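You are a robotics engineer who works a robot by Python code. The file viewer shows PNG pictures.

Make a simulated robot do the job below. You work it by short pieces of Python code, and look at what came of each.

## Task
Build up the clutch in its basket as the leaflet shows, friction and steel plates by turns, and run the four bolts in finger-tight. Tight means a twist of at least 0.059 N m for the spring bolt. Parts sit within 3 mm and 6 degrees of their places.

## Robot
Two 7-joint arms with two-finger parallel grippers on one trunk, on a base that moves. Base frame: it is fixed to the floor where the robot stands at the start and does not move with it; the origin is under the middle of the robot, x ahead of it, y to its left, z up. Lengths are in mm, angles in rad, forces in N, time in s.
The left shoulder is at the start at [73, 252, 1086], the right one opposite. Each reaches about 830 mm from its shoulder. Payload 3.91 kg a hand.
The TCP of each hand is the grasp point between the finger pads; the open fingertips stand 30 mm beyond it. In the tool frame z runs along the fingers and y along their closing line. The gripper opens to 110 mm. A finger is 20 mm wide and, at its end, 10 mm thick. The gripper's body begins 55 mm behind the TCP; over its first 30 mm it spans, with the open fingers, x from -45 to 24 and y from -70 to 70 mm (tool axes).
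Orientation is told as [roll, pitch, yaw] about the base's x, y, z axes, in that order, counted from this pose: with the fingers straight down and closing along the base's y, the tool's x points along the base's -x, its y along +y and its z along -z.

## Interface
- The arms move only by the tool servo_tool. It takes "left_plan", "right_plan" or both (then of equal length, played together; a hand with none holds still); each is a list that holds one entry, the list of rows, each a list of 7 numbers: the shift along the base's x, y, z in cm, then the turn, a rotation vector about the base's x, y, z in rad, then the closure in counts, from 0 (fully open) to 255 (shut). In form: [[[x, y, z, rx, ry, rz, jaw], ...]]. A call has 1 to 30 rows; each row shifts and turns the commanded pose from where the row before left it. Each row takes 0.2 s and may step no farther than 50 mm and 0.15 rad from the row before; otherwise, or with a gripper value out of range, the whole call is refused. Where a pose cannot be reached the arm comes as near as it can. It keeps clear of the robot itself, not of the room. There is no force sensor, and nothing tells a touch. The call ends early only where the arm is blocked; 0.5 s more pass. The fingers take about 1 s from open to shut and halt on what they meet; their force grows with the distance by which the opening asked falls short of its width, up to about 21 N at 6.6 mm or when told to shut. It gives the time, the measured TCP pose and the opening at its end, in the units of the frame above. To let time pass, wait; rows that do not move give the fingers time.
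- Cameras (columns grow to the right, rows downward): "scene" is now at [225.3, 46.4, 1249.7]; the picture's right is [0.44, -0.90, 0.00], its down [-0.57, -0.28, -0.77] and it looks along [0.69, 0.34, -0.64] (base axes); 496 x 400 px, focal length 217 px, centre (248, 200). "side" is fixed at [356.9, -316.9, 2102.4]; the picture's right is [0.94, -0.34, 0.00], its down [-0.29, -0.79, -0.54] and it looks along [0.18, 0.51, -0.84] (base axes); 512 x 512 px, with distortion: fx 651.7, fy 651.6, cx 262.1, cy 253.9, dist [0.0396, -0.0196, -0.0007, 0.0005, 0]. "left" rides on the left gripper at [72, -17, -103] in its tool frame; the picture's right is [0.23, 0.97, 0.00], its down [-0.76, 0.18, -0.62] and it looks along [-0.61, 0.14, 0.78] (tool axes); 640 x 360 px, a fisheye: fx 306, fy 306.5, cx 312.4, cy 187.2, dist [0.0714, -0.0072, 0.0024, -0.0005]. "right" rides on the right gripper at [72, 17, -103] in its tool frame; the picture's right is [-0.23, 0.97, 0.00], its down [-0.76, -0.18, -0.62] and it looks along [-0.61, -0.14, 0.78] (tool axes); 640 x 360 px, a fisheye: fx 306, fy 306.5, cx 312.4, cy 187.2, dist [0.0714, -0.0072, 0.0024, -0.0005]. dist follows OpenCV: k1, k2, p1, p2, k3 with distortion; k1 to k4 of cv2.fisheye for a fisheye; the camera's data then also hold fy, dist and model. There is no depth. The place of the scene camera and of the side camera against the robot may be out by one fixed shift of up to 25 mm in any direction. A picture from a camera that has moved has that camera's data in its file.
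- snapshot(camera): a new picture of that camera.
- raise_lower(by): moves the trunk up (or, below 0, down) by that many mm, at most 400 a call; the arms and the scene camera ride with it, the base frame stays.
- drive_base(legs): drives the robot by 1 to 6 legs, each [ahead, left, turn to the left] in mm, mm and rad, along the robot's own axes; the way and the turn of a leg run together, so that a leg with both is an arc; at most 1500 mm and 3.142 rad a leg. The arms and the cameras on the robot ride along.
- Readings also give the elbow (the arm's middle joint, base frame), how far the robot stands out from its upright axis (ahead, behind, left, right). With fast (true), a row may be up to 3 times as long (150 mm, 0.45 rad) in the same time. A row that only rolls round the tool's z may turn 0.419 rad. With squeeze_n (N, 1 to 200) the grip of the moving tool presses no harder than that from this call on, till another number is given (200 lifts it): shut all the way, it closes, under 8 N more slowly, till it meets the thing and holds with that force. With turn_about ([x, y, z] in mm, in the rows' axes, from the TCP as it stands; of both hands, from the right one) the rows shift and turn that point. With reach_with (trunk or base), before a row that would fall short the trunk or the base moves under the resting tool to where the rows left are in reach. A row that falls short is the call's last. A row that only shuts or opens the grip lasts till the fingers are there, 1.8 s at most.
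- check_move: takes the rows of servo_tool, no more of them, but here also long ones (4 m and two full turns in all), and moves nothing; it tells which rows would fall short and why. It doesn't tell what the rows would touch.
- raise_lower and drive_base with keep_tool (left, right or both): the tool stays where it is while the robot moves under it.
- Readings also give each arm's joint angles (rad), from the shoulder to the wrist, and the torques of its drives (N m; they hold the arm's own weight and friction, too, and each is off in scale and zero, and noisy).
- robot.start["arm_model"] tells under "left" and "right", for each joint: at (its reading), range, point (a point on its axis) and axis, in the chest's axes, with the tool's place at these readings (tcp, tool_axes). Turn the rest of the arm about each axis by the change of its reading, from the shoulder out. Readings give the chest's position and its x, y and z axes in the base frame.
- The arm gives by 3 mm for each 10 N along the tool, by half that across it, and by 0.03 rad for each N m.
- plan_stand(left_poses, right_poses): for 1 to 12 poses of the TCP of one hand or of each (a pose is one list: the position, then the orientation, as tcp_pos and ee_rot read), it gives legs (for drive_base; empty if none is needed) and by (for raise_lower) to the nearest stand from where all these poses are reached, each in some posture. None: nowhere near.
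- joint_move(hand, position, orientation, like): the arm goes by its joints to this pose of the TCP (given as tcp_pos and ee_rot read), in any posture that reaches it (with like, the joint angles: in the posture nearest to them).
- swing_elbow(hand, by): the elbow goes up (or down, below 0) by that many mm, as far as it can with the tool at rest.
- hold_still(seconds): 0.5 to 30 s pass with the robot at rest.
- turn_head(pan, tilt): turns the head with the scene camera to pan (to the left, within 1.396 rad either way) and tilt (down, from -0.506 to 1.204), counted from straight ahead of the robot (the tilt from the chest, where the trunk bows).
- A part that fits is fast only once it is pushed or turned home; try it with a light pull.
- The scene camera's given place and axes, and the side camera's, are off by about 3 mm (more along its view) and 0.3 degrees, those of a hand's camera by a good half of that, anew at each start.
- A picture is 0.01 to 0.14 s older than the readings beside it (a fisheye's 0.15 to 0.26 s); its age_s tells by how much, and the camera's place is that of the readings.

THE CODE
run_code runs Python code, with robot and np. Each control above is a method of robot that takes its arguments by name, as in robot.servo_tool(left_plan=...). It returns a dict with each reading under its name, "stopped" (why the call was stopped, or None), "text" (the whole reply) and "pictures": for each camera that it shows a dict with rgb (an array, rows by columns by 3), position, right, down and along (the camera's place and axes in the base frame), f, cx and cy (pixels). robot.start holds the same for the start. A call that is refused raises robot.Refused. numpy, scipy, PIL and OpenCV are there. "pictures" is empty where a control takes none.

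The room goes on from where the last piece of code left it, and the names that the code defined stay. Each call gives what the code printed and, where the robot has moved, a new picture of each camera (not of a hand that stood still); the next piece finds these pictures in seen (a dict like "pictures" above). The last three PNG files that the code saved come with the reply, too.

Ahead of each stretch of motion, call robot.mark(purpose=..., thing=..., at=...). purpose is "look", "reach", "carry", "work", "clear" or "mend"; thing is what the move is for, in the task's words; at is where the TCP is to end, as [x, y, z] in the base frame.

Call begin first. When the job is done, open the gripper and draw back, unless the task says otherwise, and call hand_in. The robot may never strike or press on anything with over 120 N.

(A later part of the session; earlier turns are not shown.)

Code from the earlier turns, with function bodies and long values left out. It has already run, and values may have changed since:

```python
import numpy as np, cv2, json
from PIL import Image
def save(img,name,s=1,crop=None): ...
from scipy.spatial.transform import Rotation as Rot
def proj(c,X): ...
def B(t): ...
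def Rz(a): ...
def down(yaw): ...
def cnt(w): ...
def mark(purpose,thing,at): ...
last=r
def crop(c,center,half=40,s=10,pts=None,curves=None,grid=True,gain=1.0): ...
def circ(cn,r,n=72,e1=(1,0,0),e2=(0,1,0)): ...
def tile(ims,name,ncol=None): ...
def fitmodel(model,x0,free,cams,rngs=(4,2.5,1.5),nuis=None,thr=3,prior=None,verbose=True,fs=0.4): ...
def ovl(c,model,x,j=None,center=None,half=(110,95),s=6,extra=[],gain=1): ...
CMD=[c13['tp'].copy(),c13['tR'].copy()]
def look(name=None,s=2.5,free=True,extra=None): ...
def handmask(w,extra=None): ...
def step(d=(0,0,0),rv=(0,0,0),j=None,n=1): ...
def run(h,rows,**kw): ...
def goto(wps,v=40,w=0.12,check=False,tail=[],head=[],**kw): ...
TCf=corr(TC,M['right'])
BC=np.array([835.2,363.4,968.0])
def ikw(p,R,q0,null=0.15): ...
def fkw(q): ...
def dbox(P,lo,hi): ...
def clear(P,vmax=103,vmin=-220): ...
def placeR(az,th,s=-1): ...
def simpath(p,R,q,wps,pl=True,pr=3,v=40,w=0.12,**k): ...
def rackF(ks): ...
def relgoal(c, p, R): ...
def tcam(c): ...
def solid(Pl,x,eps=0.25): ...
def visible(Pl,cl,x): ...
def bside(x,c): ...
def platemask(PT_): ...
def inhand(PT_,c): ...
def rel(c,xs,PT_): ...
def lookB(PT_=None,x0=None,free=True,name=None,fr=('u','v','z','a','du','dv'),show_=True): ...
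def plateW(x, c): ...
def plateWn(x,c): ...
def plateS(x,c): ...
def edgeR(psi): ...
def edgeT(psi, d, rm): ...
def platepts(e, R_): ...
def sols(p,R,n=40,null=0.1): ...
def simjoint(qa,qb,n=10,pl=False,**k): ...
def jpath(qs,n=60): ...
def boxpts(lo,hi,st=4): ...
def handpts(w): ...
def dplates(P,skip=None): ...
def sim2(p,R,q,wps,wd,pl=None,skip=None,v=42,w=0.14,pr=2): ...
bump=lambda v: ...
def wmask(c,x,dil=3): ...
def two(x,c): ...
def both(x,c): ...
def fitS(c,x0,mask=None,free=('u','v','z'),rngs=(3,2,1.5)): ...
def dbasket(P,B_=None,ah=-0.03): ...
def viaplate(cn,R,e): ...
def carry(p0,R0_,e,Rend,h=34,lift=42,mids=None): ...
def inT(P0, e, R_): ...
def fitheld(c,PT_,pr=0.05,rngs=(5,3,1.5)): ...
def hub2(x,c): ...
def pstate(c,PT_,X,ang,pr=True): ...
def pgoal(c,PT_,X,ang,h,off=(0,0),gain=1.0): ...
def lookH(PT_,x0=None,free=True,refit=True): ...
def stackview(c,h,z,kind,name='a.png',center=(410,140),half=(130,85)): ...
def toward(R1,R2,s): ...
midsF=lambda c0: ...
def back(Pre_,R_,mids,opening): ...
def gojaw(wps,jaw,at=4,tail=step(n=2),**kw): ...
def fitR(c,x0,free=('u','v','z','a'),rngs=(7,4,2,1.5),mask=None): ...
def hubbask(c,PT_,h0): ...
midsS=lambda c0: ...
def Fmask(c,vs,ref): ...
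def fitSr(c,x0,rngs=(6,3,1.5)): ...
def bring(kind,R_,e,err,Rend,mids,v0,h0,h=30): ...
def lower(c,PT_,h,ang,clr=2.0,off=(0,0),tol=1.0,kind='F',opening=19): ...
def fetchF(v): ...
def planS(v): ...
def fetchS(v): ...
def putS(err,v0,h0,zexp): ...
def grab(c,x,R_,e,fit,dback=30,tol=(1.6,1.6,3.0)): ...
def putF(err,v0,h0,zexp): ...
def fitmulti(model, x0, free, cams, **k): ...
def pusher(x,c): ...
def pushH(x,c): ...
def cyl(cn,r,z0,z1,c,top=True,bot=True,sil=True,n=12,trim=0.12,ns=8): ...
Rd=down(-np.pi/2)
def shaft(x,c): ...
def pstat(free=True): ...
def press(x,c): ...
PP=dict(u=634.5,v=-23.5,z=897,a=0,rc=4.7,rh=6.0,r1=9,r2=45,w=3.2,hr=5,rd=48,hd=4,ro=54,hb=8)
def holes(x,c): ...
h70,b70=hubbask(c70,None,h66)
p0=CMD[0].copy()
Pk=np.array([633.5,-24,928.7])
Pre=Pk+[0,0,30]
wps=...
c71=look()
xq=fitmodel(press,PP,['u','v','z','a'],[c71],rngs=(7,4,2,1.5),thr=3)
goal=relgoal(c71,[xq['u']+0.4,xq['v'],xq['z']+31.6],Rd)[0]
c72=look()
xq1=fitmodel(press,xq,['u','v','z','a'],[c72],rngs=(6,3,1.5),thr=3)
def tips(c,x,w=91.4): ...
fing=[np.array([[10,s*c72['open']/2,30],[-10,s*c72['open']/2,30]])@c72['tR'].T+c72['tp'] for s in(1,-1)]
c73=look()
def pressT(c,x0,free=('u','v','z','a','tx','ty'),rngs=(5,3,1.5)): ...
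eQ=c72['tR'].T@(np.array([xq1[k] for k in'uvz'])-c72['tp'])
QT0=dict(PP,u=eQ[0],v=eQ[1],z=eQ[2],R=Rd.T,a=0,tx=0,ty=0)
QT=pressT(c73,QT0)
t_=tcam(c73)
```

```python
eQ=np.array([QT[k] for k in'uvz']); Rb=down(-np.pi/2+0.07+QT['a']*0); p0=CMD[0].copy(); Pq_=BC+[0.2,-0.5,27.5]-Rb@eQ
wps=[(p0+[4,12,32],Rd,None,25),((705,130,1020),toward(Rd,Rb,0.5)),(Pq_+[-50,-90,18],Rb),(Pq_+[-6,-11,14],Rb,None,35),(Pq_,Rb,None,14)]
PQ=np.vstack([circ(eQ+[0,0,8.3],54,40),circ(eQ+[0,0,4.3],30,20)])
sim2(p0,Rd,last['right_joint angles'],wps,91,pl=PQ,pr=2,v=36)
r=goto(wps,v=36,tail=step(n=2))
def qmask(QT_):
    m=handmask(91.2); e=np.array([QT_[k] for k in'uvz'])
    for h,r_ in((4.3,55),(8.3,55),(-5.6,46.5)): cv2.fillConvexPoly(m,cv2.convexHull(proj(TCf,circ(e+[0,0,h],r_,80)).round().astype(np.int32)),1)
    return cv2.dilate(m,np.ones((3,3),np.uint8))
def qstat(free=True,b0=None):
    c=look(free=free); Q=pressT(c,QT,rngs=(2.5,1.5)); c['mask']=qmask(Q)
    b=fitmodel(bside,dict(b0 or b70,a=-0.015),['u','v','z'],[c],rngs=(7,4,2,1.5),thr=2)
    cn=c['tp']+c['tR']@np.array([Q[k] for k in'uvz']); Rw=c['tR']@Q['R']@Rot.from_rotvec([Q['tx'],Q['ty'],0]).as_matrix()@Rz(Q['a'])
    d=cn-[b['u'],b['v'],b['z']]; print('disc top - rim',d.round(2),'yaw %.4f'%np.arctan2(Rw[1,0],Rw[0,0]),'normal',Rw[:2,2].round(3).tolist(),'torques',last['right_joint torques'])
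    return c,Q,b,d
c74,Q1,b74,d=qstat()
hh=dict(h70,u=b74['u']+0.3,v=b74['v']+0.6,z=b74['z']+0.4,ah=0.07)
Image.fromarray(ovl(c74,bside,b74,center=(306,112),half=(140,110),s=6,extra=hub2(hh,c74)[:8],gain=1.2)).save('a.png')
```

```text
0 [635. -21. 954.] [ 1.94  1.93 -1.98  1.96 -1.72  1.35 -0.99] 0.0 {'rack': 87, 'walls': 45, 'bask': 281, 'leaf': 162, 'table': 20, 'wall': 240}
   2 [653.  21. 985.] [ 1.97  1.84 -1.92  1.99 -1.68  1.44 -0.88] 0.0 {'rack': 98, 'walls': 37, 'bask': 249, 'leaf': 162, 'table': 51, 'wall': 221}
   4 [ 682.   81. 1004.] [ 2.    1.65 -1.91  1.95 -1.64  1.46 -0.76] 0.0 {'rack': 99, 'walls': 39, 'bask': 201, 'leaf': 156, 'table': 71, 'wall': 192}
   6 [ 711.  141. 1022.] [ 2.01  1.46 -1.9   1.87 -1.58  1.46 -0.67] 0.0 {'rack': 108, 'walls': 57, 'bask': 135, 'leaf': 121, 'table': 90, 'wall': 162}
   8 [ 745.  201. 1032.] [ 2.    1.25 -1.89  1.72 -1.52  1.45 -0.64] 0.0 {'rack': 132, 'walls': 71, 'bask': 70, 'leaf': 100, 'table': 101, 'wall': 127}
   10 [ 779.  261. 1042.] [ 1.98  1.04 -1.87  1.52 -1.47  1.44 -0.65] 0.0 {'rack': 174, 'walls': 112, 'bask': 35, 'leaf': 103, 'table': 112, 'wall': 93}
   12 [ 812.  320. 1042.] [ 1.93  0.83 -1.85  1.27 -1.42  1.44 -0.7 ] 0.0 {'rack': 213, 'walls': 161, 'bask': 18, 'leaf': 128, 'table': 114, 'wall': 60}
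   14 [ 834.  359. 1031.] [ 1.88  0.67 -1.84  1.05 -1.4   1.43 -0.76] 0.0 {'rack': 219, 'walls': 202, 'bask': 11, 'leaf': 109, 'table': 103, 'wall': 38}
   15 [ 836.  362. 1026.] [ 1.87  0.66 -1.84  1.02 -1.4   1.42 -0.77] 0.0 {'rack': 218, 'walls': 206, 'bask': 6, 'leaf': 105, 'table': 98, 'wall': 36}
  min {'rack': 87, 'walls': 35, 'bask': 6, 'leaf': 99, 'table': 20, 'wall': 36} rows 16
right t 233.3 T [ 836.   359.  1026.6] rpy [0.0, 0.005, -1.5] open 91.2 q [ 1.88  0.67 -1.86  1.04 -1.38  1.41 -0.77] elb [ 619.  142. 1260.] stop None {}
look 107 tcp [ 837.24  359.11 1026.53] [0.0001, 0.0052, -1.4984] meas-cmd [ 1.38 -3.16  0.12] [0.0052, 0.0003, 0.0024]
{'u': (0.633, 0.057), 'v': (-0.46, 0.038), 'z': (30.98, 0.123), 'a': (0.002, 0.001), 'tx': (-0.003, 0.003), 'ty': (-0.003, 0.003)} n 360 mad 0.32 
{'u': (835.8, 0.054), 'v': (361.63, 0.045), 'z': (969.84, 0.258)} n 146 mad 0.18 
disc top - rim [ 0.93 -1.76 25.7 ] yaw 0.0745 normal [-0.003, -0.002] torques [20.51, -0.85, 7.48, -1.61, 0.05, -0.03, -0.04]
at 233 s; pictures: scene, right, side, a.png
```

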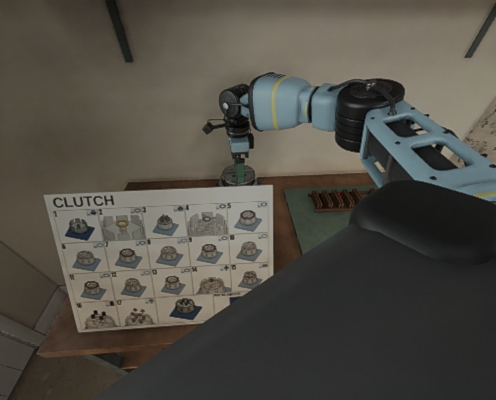

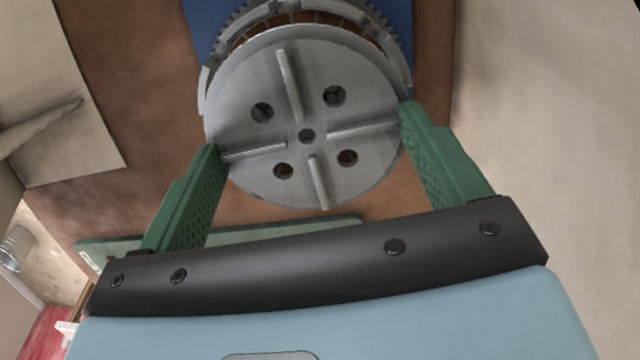

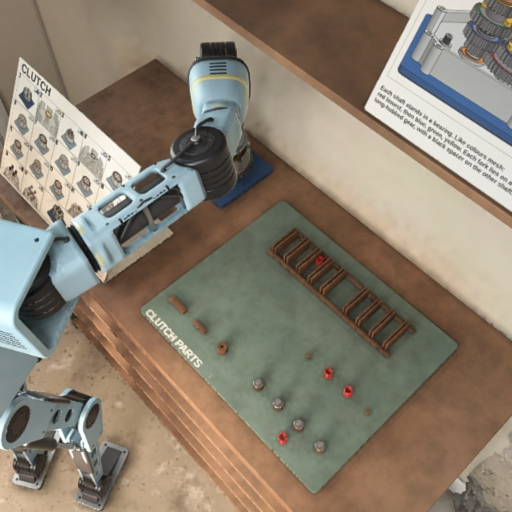

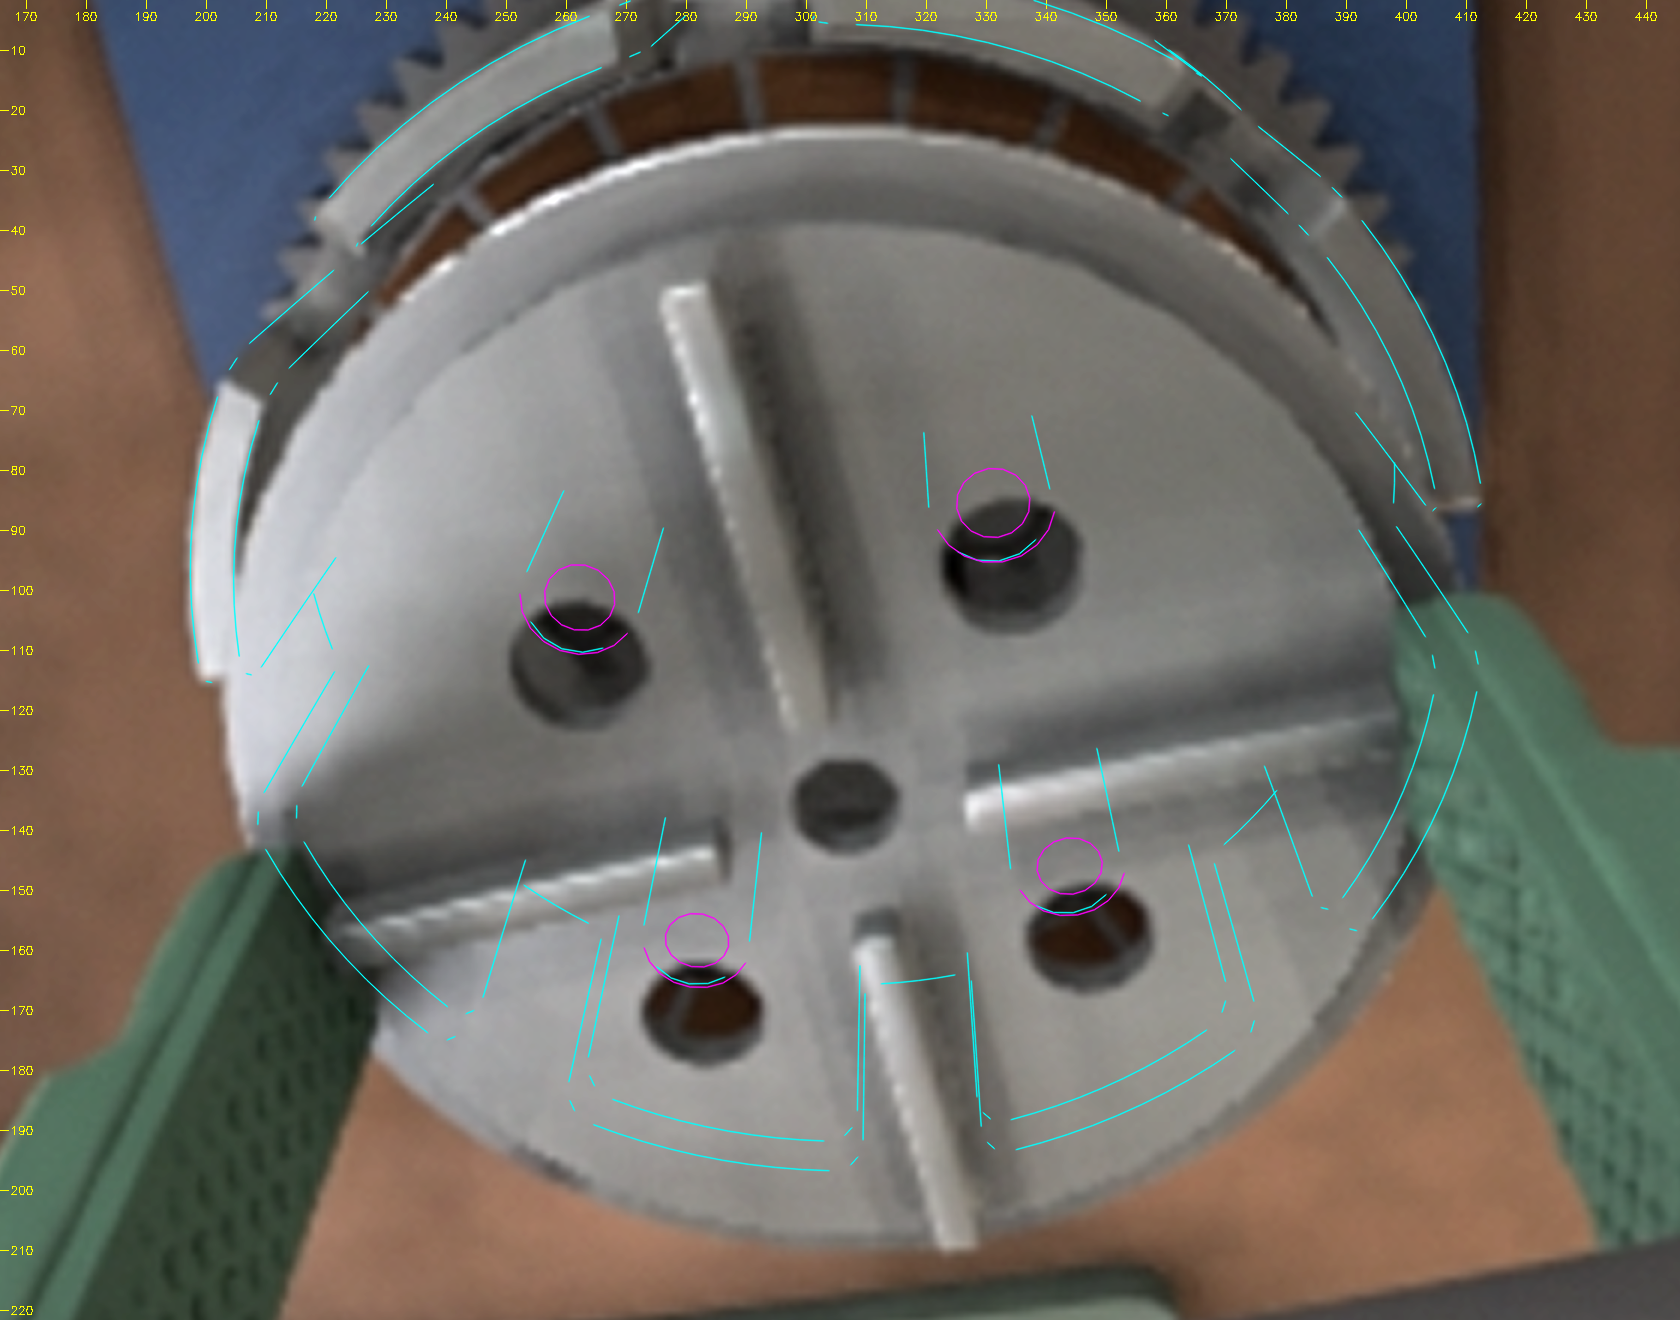

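```python
r=run('right',step([-0.6,2.2,-1.2])+step([0,0,-1.8])+step(n=2))
def qview(c,b,ah=0.07):
    hh=dict(h70,u=b['u']+0.3,v=b['v']+0.6,z=b['z']+0.4,ah=ah)
    tile([ovl(c,hub2,hh,center=(306,132),half=(62,58),s=8,gain=2.0),crop(c,(306,132),(62,58),8,gain=2.0)],'a.png')
c75,Q1,b75,d=qstat(b0=b74); qview(c75,b75)
```

```text
right t 234.2 T [ 836.2  364.  1023.3] rpy [0.0, 0.005, -1.5] open 91.2 q [ 1.87  0.66 -1.86  1.03 -1.38  1.41 -0.76] elb [ 622.  148. 1256.] stop None {}
look 108 tcp [ 836.08  362.93 1023.35] [-0.0012, 0.0051, -1.4979] meas-cmd [ 0.48 -0.75 -0.08] [0.004, 0.0015, 0.0024]
{'u': (0.671, 0.058), 'v': (-0.422, 0.037), 'z': (30.88, 0.126), 'a': (0.002, 0.001), 'tx': (-0.001, 0.003), 'ty': (-0.002, 0.003)} n 355 mad 0.32 
{'u': (835.24, 0.055), 'v': (362.05, 0.046), 'z': (968.6, 0.286)} n 156 mad 0.26 
disc top - rim [ 0.32  1.68 23.88] yaw 0.0754 normal [-0.001, -0.004] torques [20.53, -0.5, 7.71, -1.79, 0.04, -0.03, 0.07]
at 234 s; pictures: scene, right, side, a.png
```

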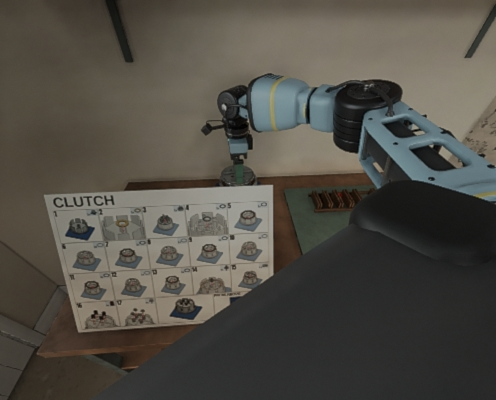

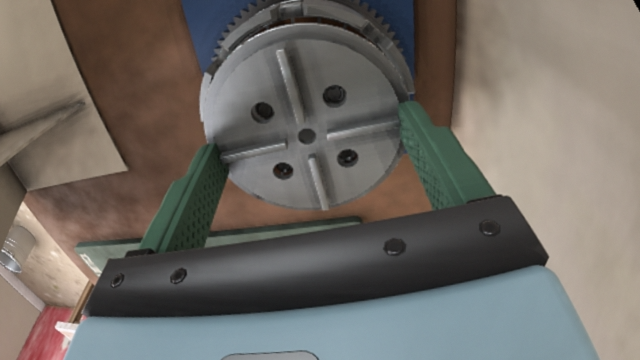

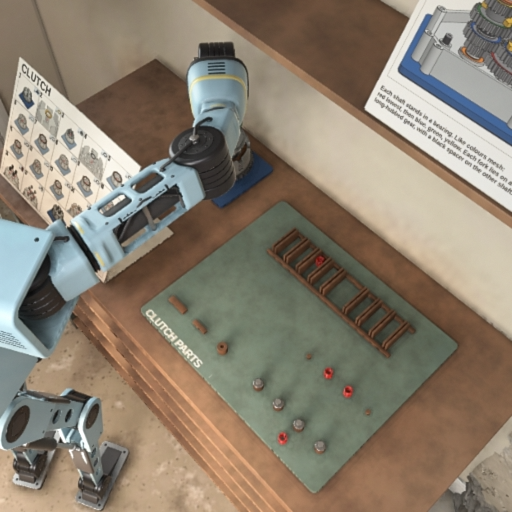

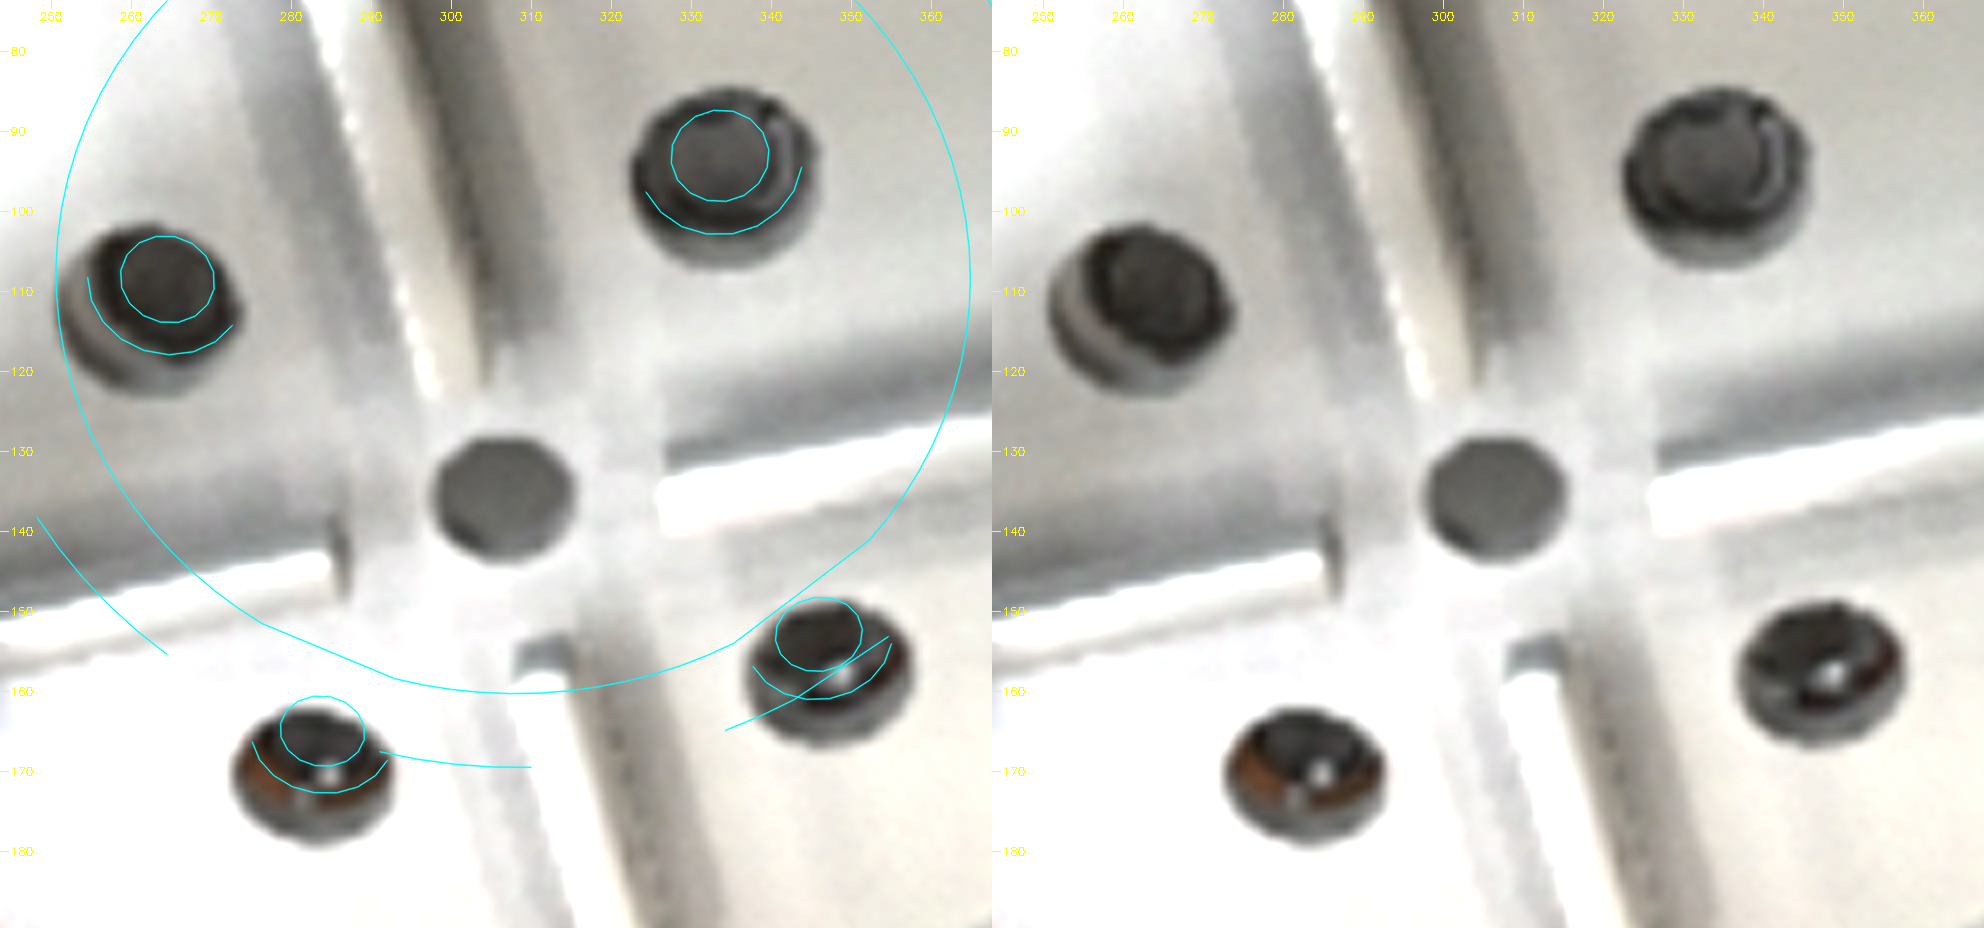

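```python
r=run('right',step([0,-0.9,-0.8])+step([0,0,-6.5],n=3)+step(n=2))
c76,Q1,b76,d=qstat(free=False,b0=b75); qview(c76,b76)
```

```text
right t 235.5 T [ 834.8  362.9 1017.1] rpy [0.0, 0.005, -1.5] open 91.2 q [ 1.86  0.66 -1.86  1.03 -1.39  1.39 -0.76] elb [ 618.  147. 1254.] stop None {}
look 109 tcp [ 834.82  362.63 1015.08] [0.0023, 0.0039, -1.4996] meas-cmd [-0.9   0.04 -1.03] [0.0022, -0.0024, 0.0002]
{'u': (0.672, 0.058), 'v': (-0.457, 0.04), 'z': (31.05, 0.131), 'a': (0.001, 0.002), 'tx': (-0.005, 0.003), 'ty': (-0.003, 0.003)} n 340 mad 0.39 
{'u': (834.45, 0.051), 'v': (362.23, 0.042), 'z': (968.29, 0.253)} n 169 mad 0.26 
disc top - rim [-0.07  1.16 15.74] yaw 0.0726 normal [-0.005, 0.001] torques [20.26, -1.69, 7.55, -0.59, 0.22, -0.2, -0.02]
at 236 s; pictures: scene, right, side, a.png
```

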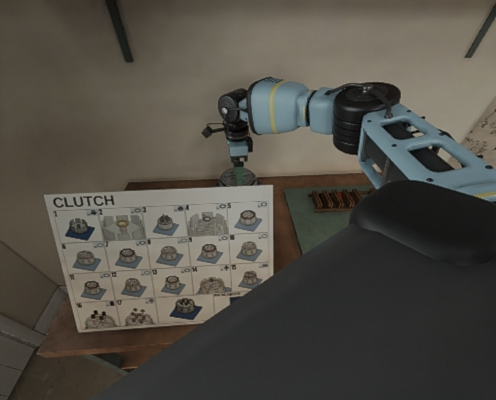

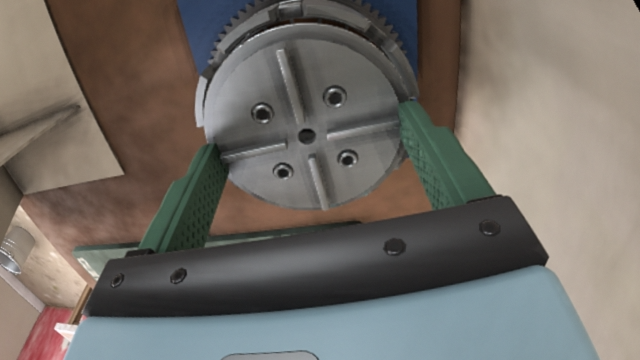

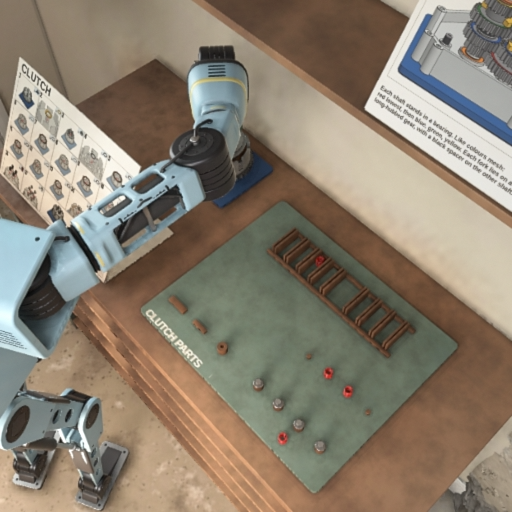

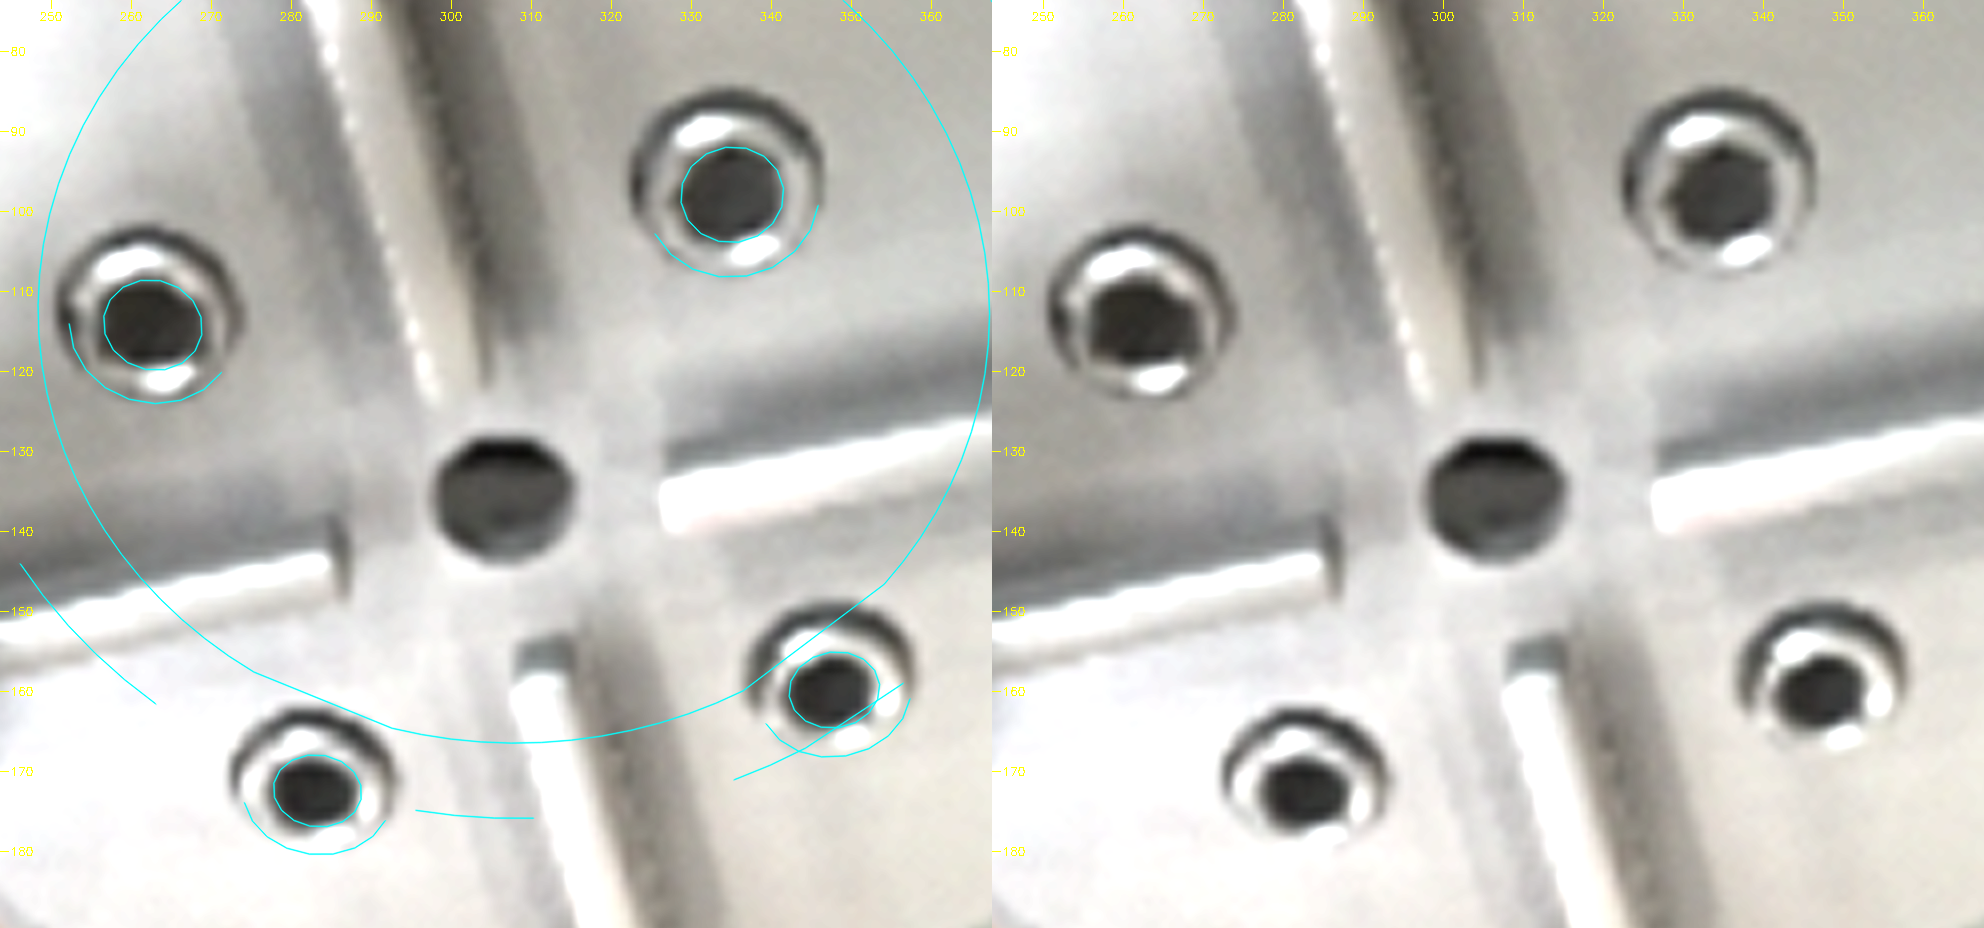

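```python
r=run('right',step([-0.1,-0.8,-6],rv=[0,0,-0.06],n=3)+step([0,0,-8],rv=[0,0,-0.034],n=3)+step(n=2))
c77,Q1,b77,d=qstat(free=False,b0=b76); qview(c77,b77,ah=-0.015)
```

```text
right t 237.2 T [ 834.4  363.1 1001. ] rpy [0.002, -0.001, -1.586] open 91.2 q [ 1.84  0.65 -1.87  1.03 -1.4   1.37 -0.68] elb [ 619.  149. 1251.] stop None {}
look 110 tcp [ 835.53  361.81 1001.83] [0.0025, -0.0024, -1.5847] meas-cmd [-0.09  0.02 -0.28] [-0.0043, -0.0027, 0.0092]
{'u': (0.546, 0.057), 'v': (-0.45, 0.041), 'z': (31.19, 0.126), 'a': (0.001, 0.002), 'tx': (-0.011, 0.003), 'ty': (-0.004, 0.003)} n 334 mad 0.39 
{'u': (835.44, 0.04), 'v': (361.82, 0.037), 'z': (969.01, 0.084)} n 273 mad 0.25 
disc top - rim [-0.27  0.47  1.64] yaw -0.0128 normal [-0.006, 0.014] torques [20.23, -2.73, 7.8, -1.42, 0.49, -0.38, 0.21]
at 237 s; pictures: scene, right, side, a.png
```

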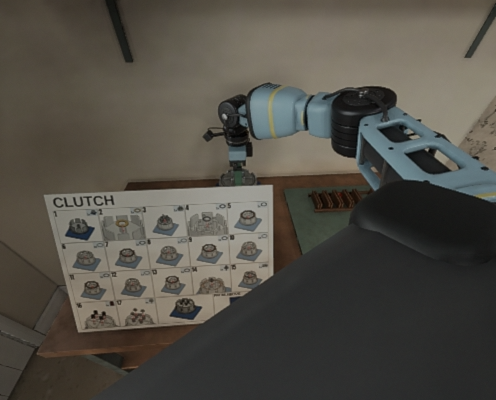

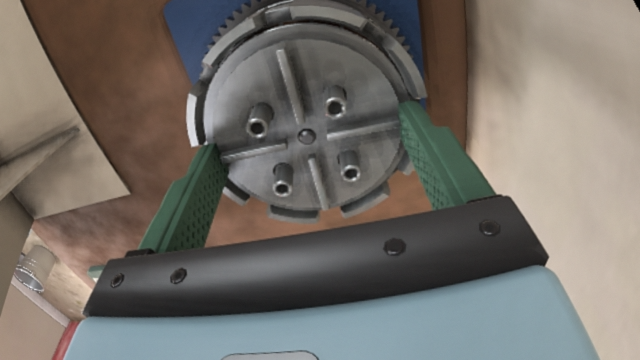

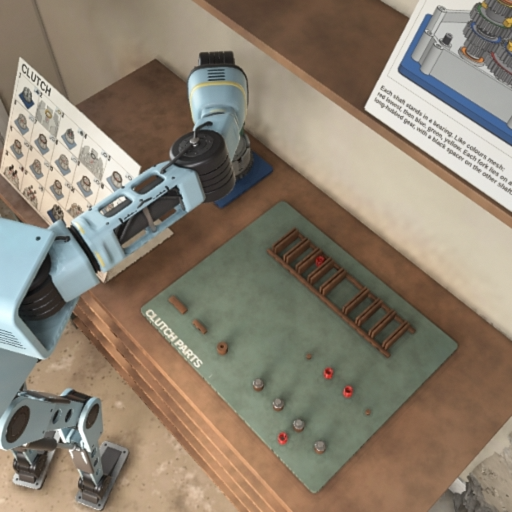

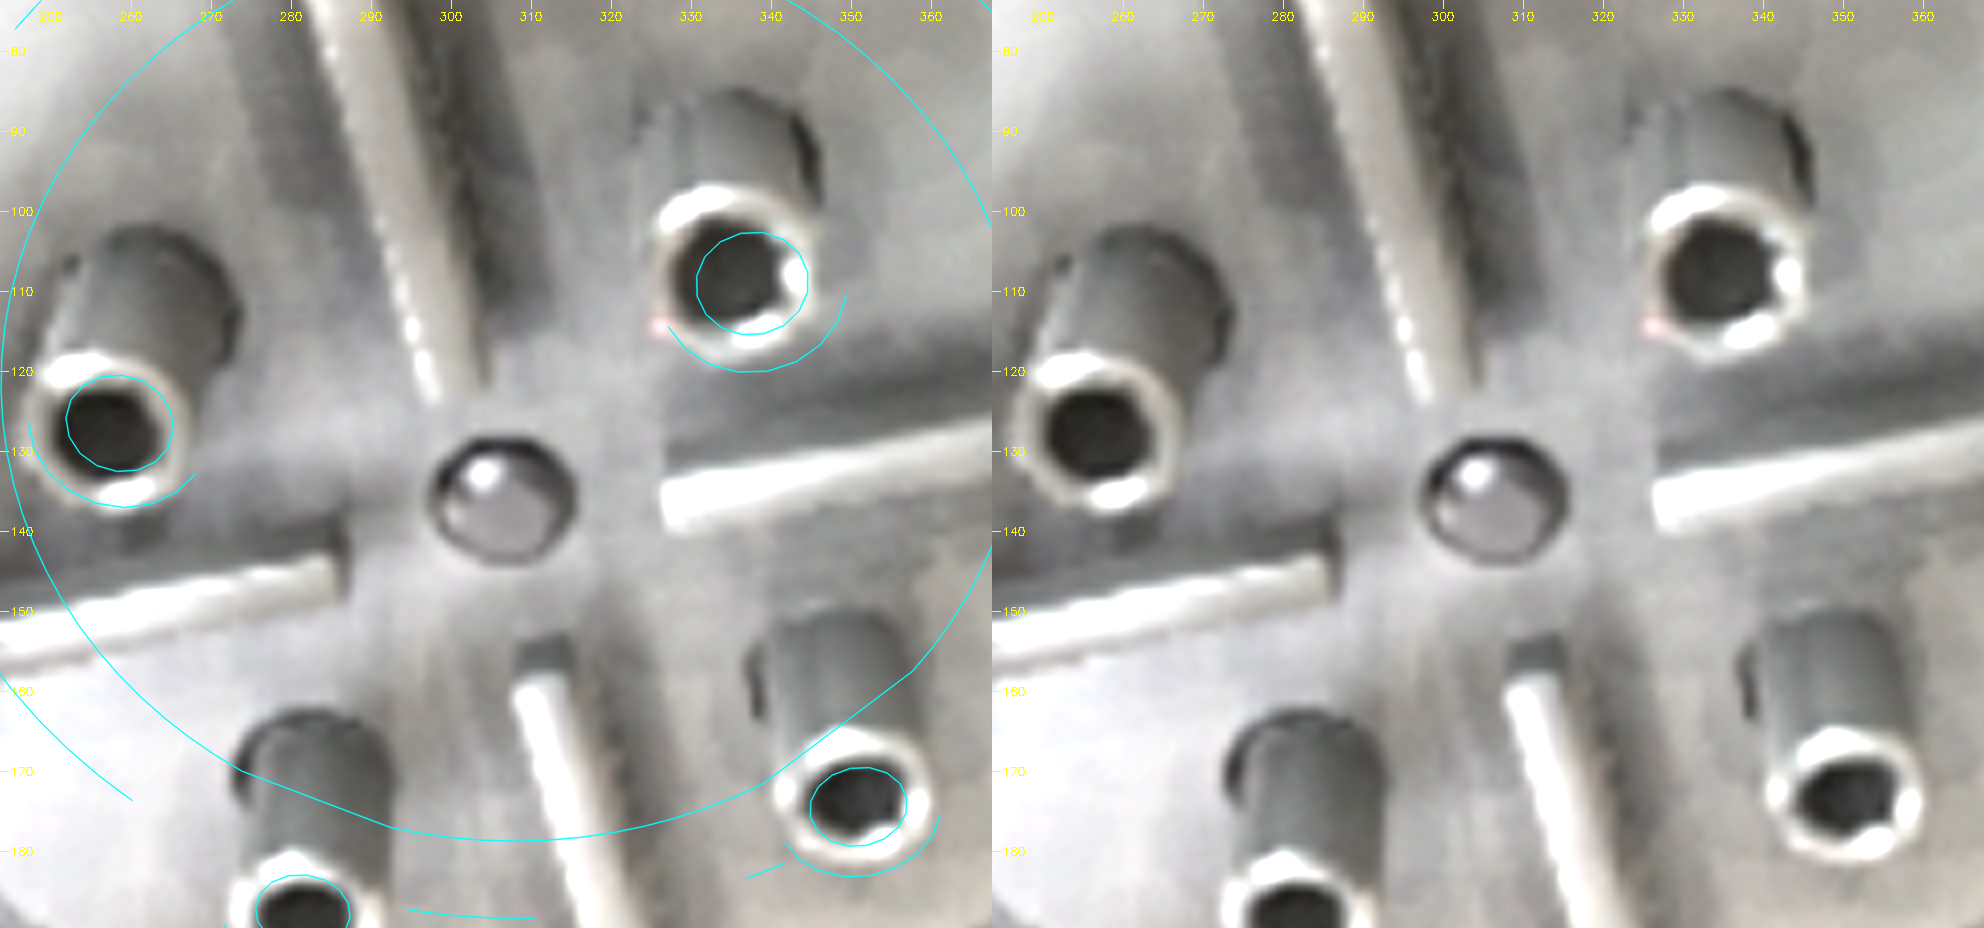

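```python
save(c77['rgb'],'a.png',3)
s=robot.snapshot(camera='side'); 
im=s['pictures']['side']['rgb']; save(im,'b.png',3)
s2=robot.snapshot(camera='scene'); save(s2['pictures']['scene']['rgb'],'c.png',3)
print(PP); print(Q1); print(b77)
```

```text
{'u': 633.5, 'v': -24, 'z': 897.5, 'a': 0, 'rc': 4.4, 'rh': 5.55, 'r1': 10.3, 'r2': 45.7, 'w': 3.5, 'hr': 5.6, 'rd': 48, 'hd': 4.3, 'ro': 54.05, 'hb': 8.3}
{'u': np.float64(0.5455120986322546), 'v': np.float64(-0.4501081243563515), 'z': np.float64(31.185161833021787), 'a': np.float64(0.0010782060245406414), 'rc': 4.4, 'rh': 5.55, 'r1': 10.3, 'r2': 45.7, 'w': 3.5, 'hr': 5.6, 'rd': 48, 'hd': 4.3, 'ro': 54.05, 'hb': 8.3, 'R': array([[-0.,  1.,  0.],
       [ 1.,  0.,  0.],
       [ 0.,  0., -1.]]), 'tx': np.float64(-0.011128480457174749), 'ty': np.float64(-0.0035748402839062025), '_d': array([[0., 0., 0., 0., 0., 0.]]), '_mad': np.float64(0.3903784035248523), '_n': 334}
{'u': np.float64(835.4355642514003), 'v': np.float64(361.8218116064208), 'z': np.float64(969.0099214360624), 'ri': np.float64(58.320189496399465), 'ro': np.float64(62.67329515804982), 'a': -0.015, 'sw': np.float64(17.788525090264276), 'so': np.float64(17.83348331085677), 's2': 13.9, 'ld': 3.5, 'fd': 37.8, 'du': 0, 'dv': 0, 'ah': np.float64(0.06771951487180958), 'rpo': 5.06, 'hp': 16.4, '_d': array([[0., 0., 0., 0., 0., 0.]]), '_mad': np.float64(0.24698795806843932), '_n': 273}
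at 237 s; pictures: a.png, b.png, c.png
```

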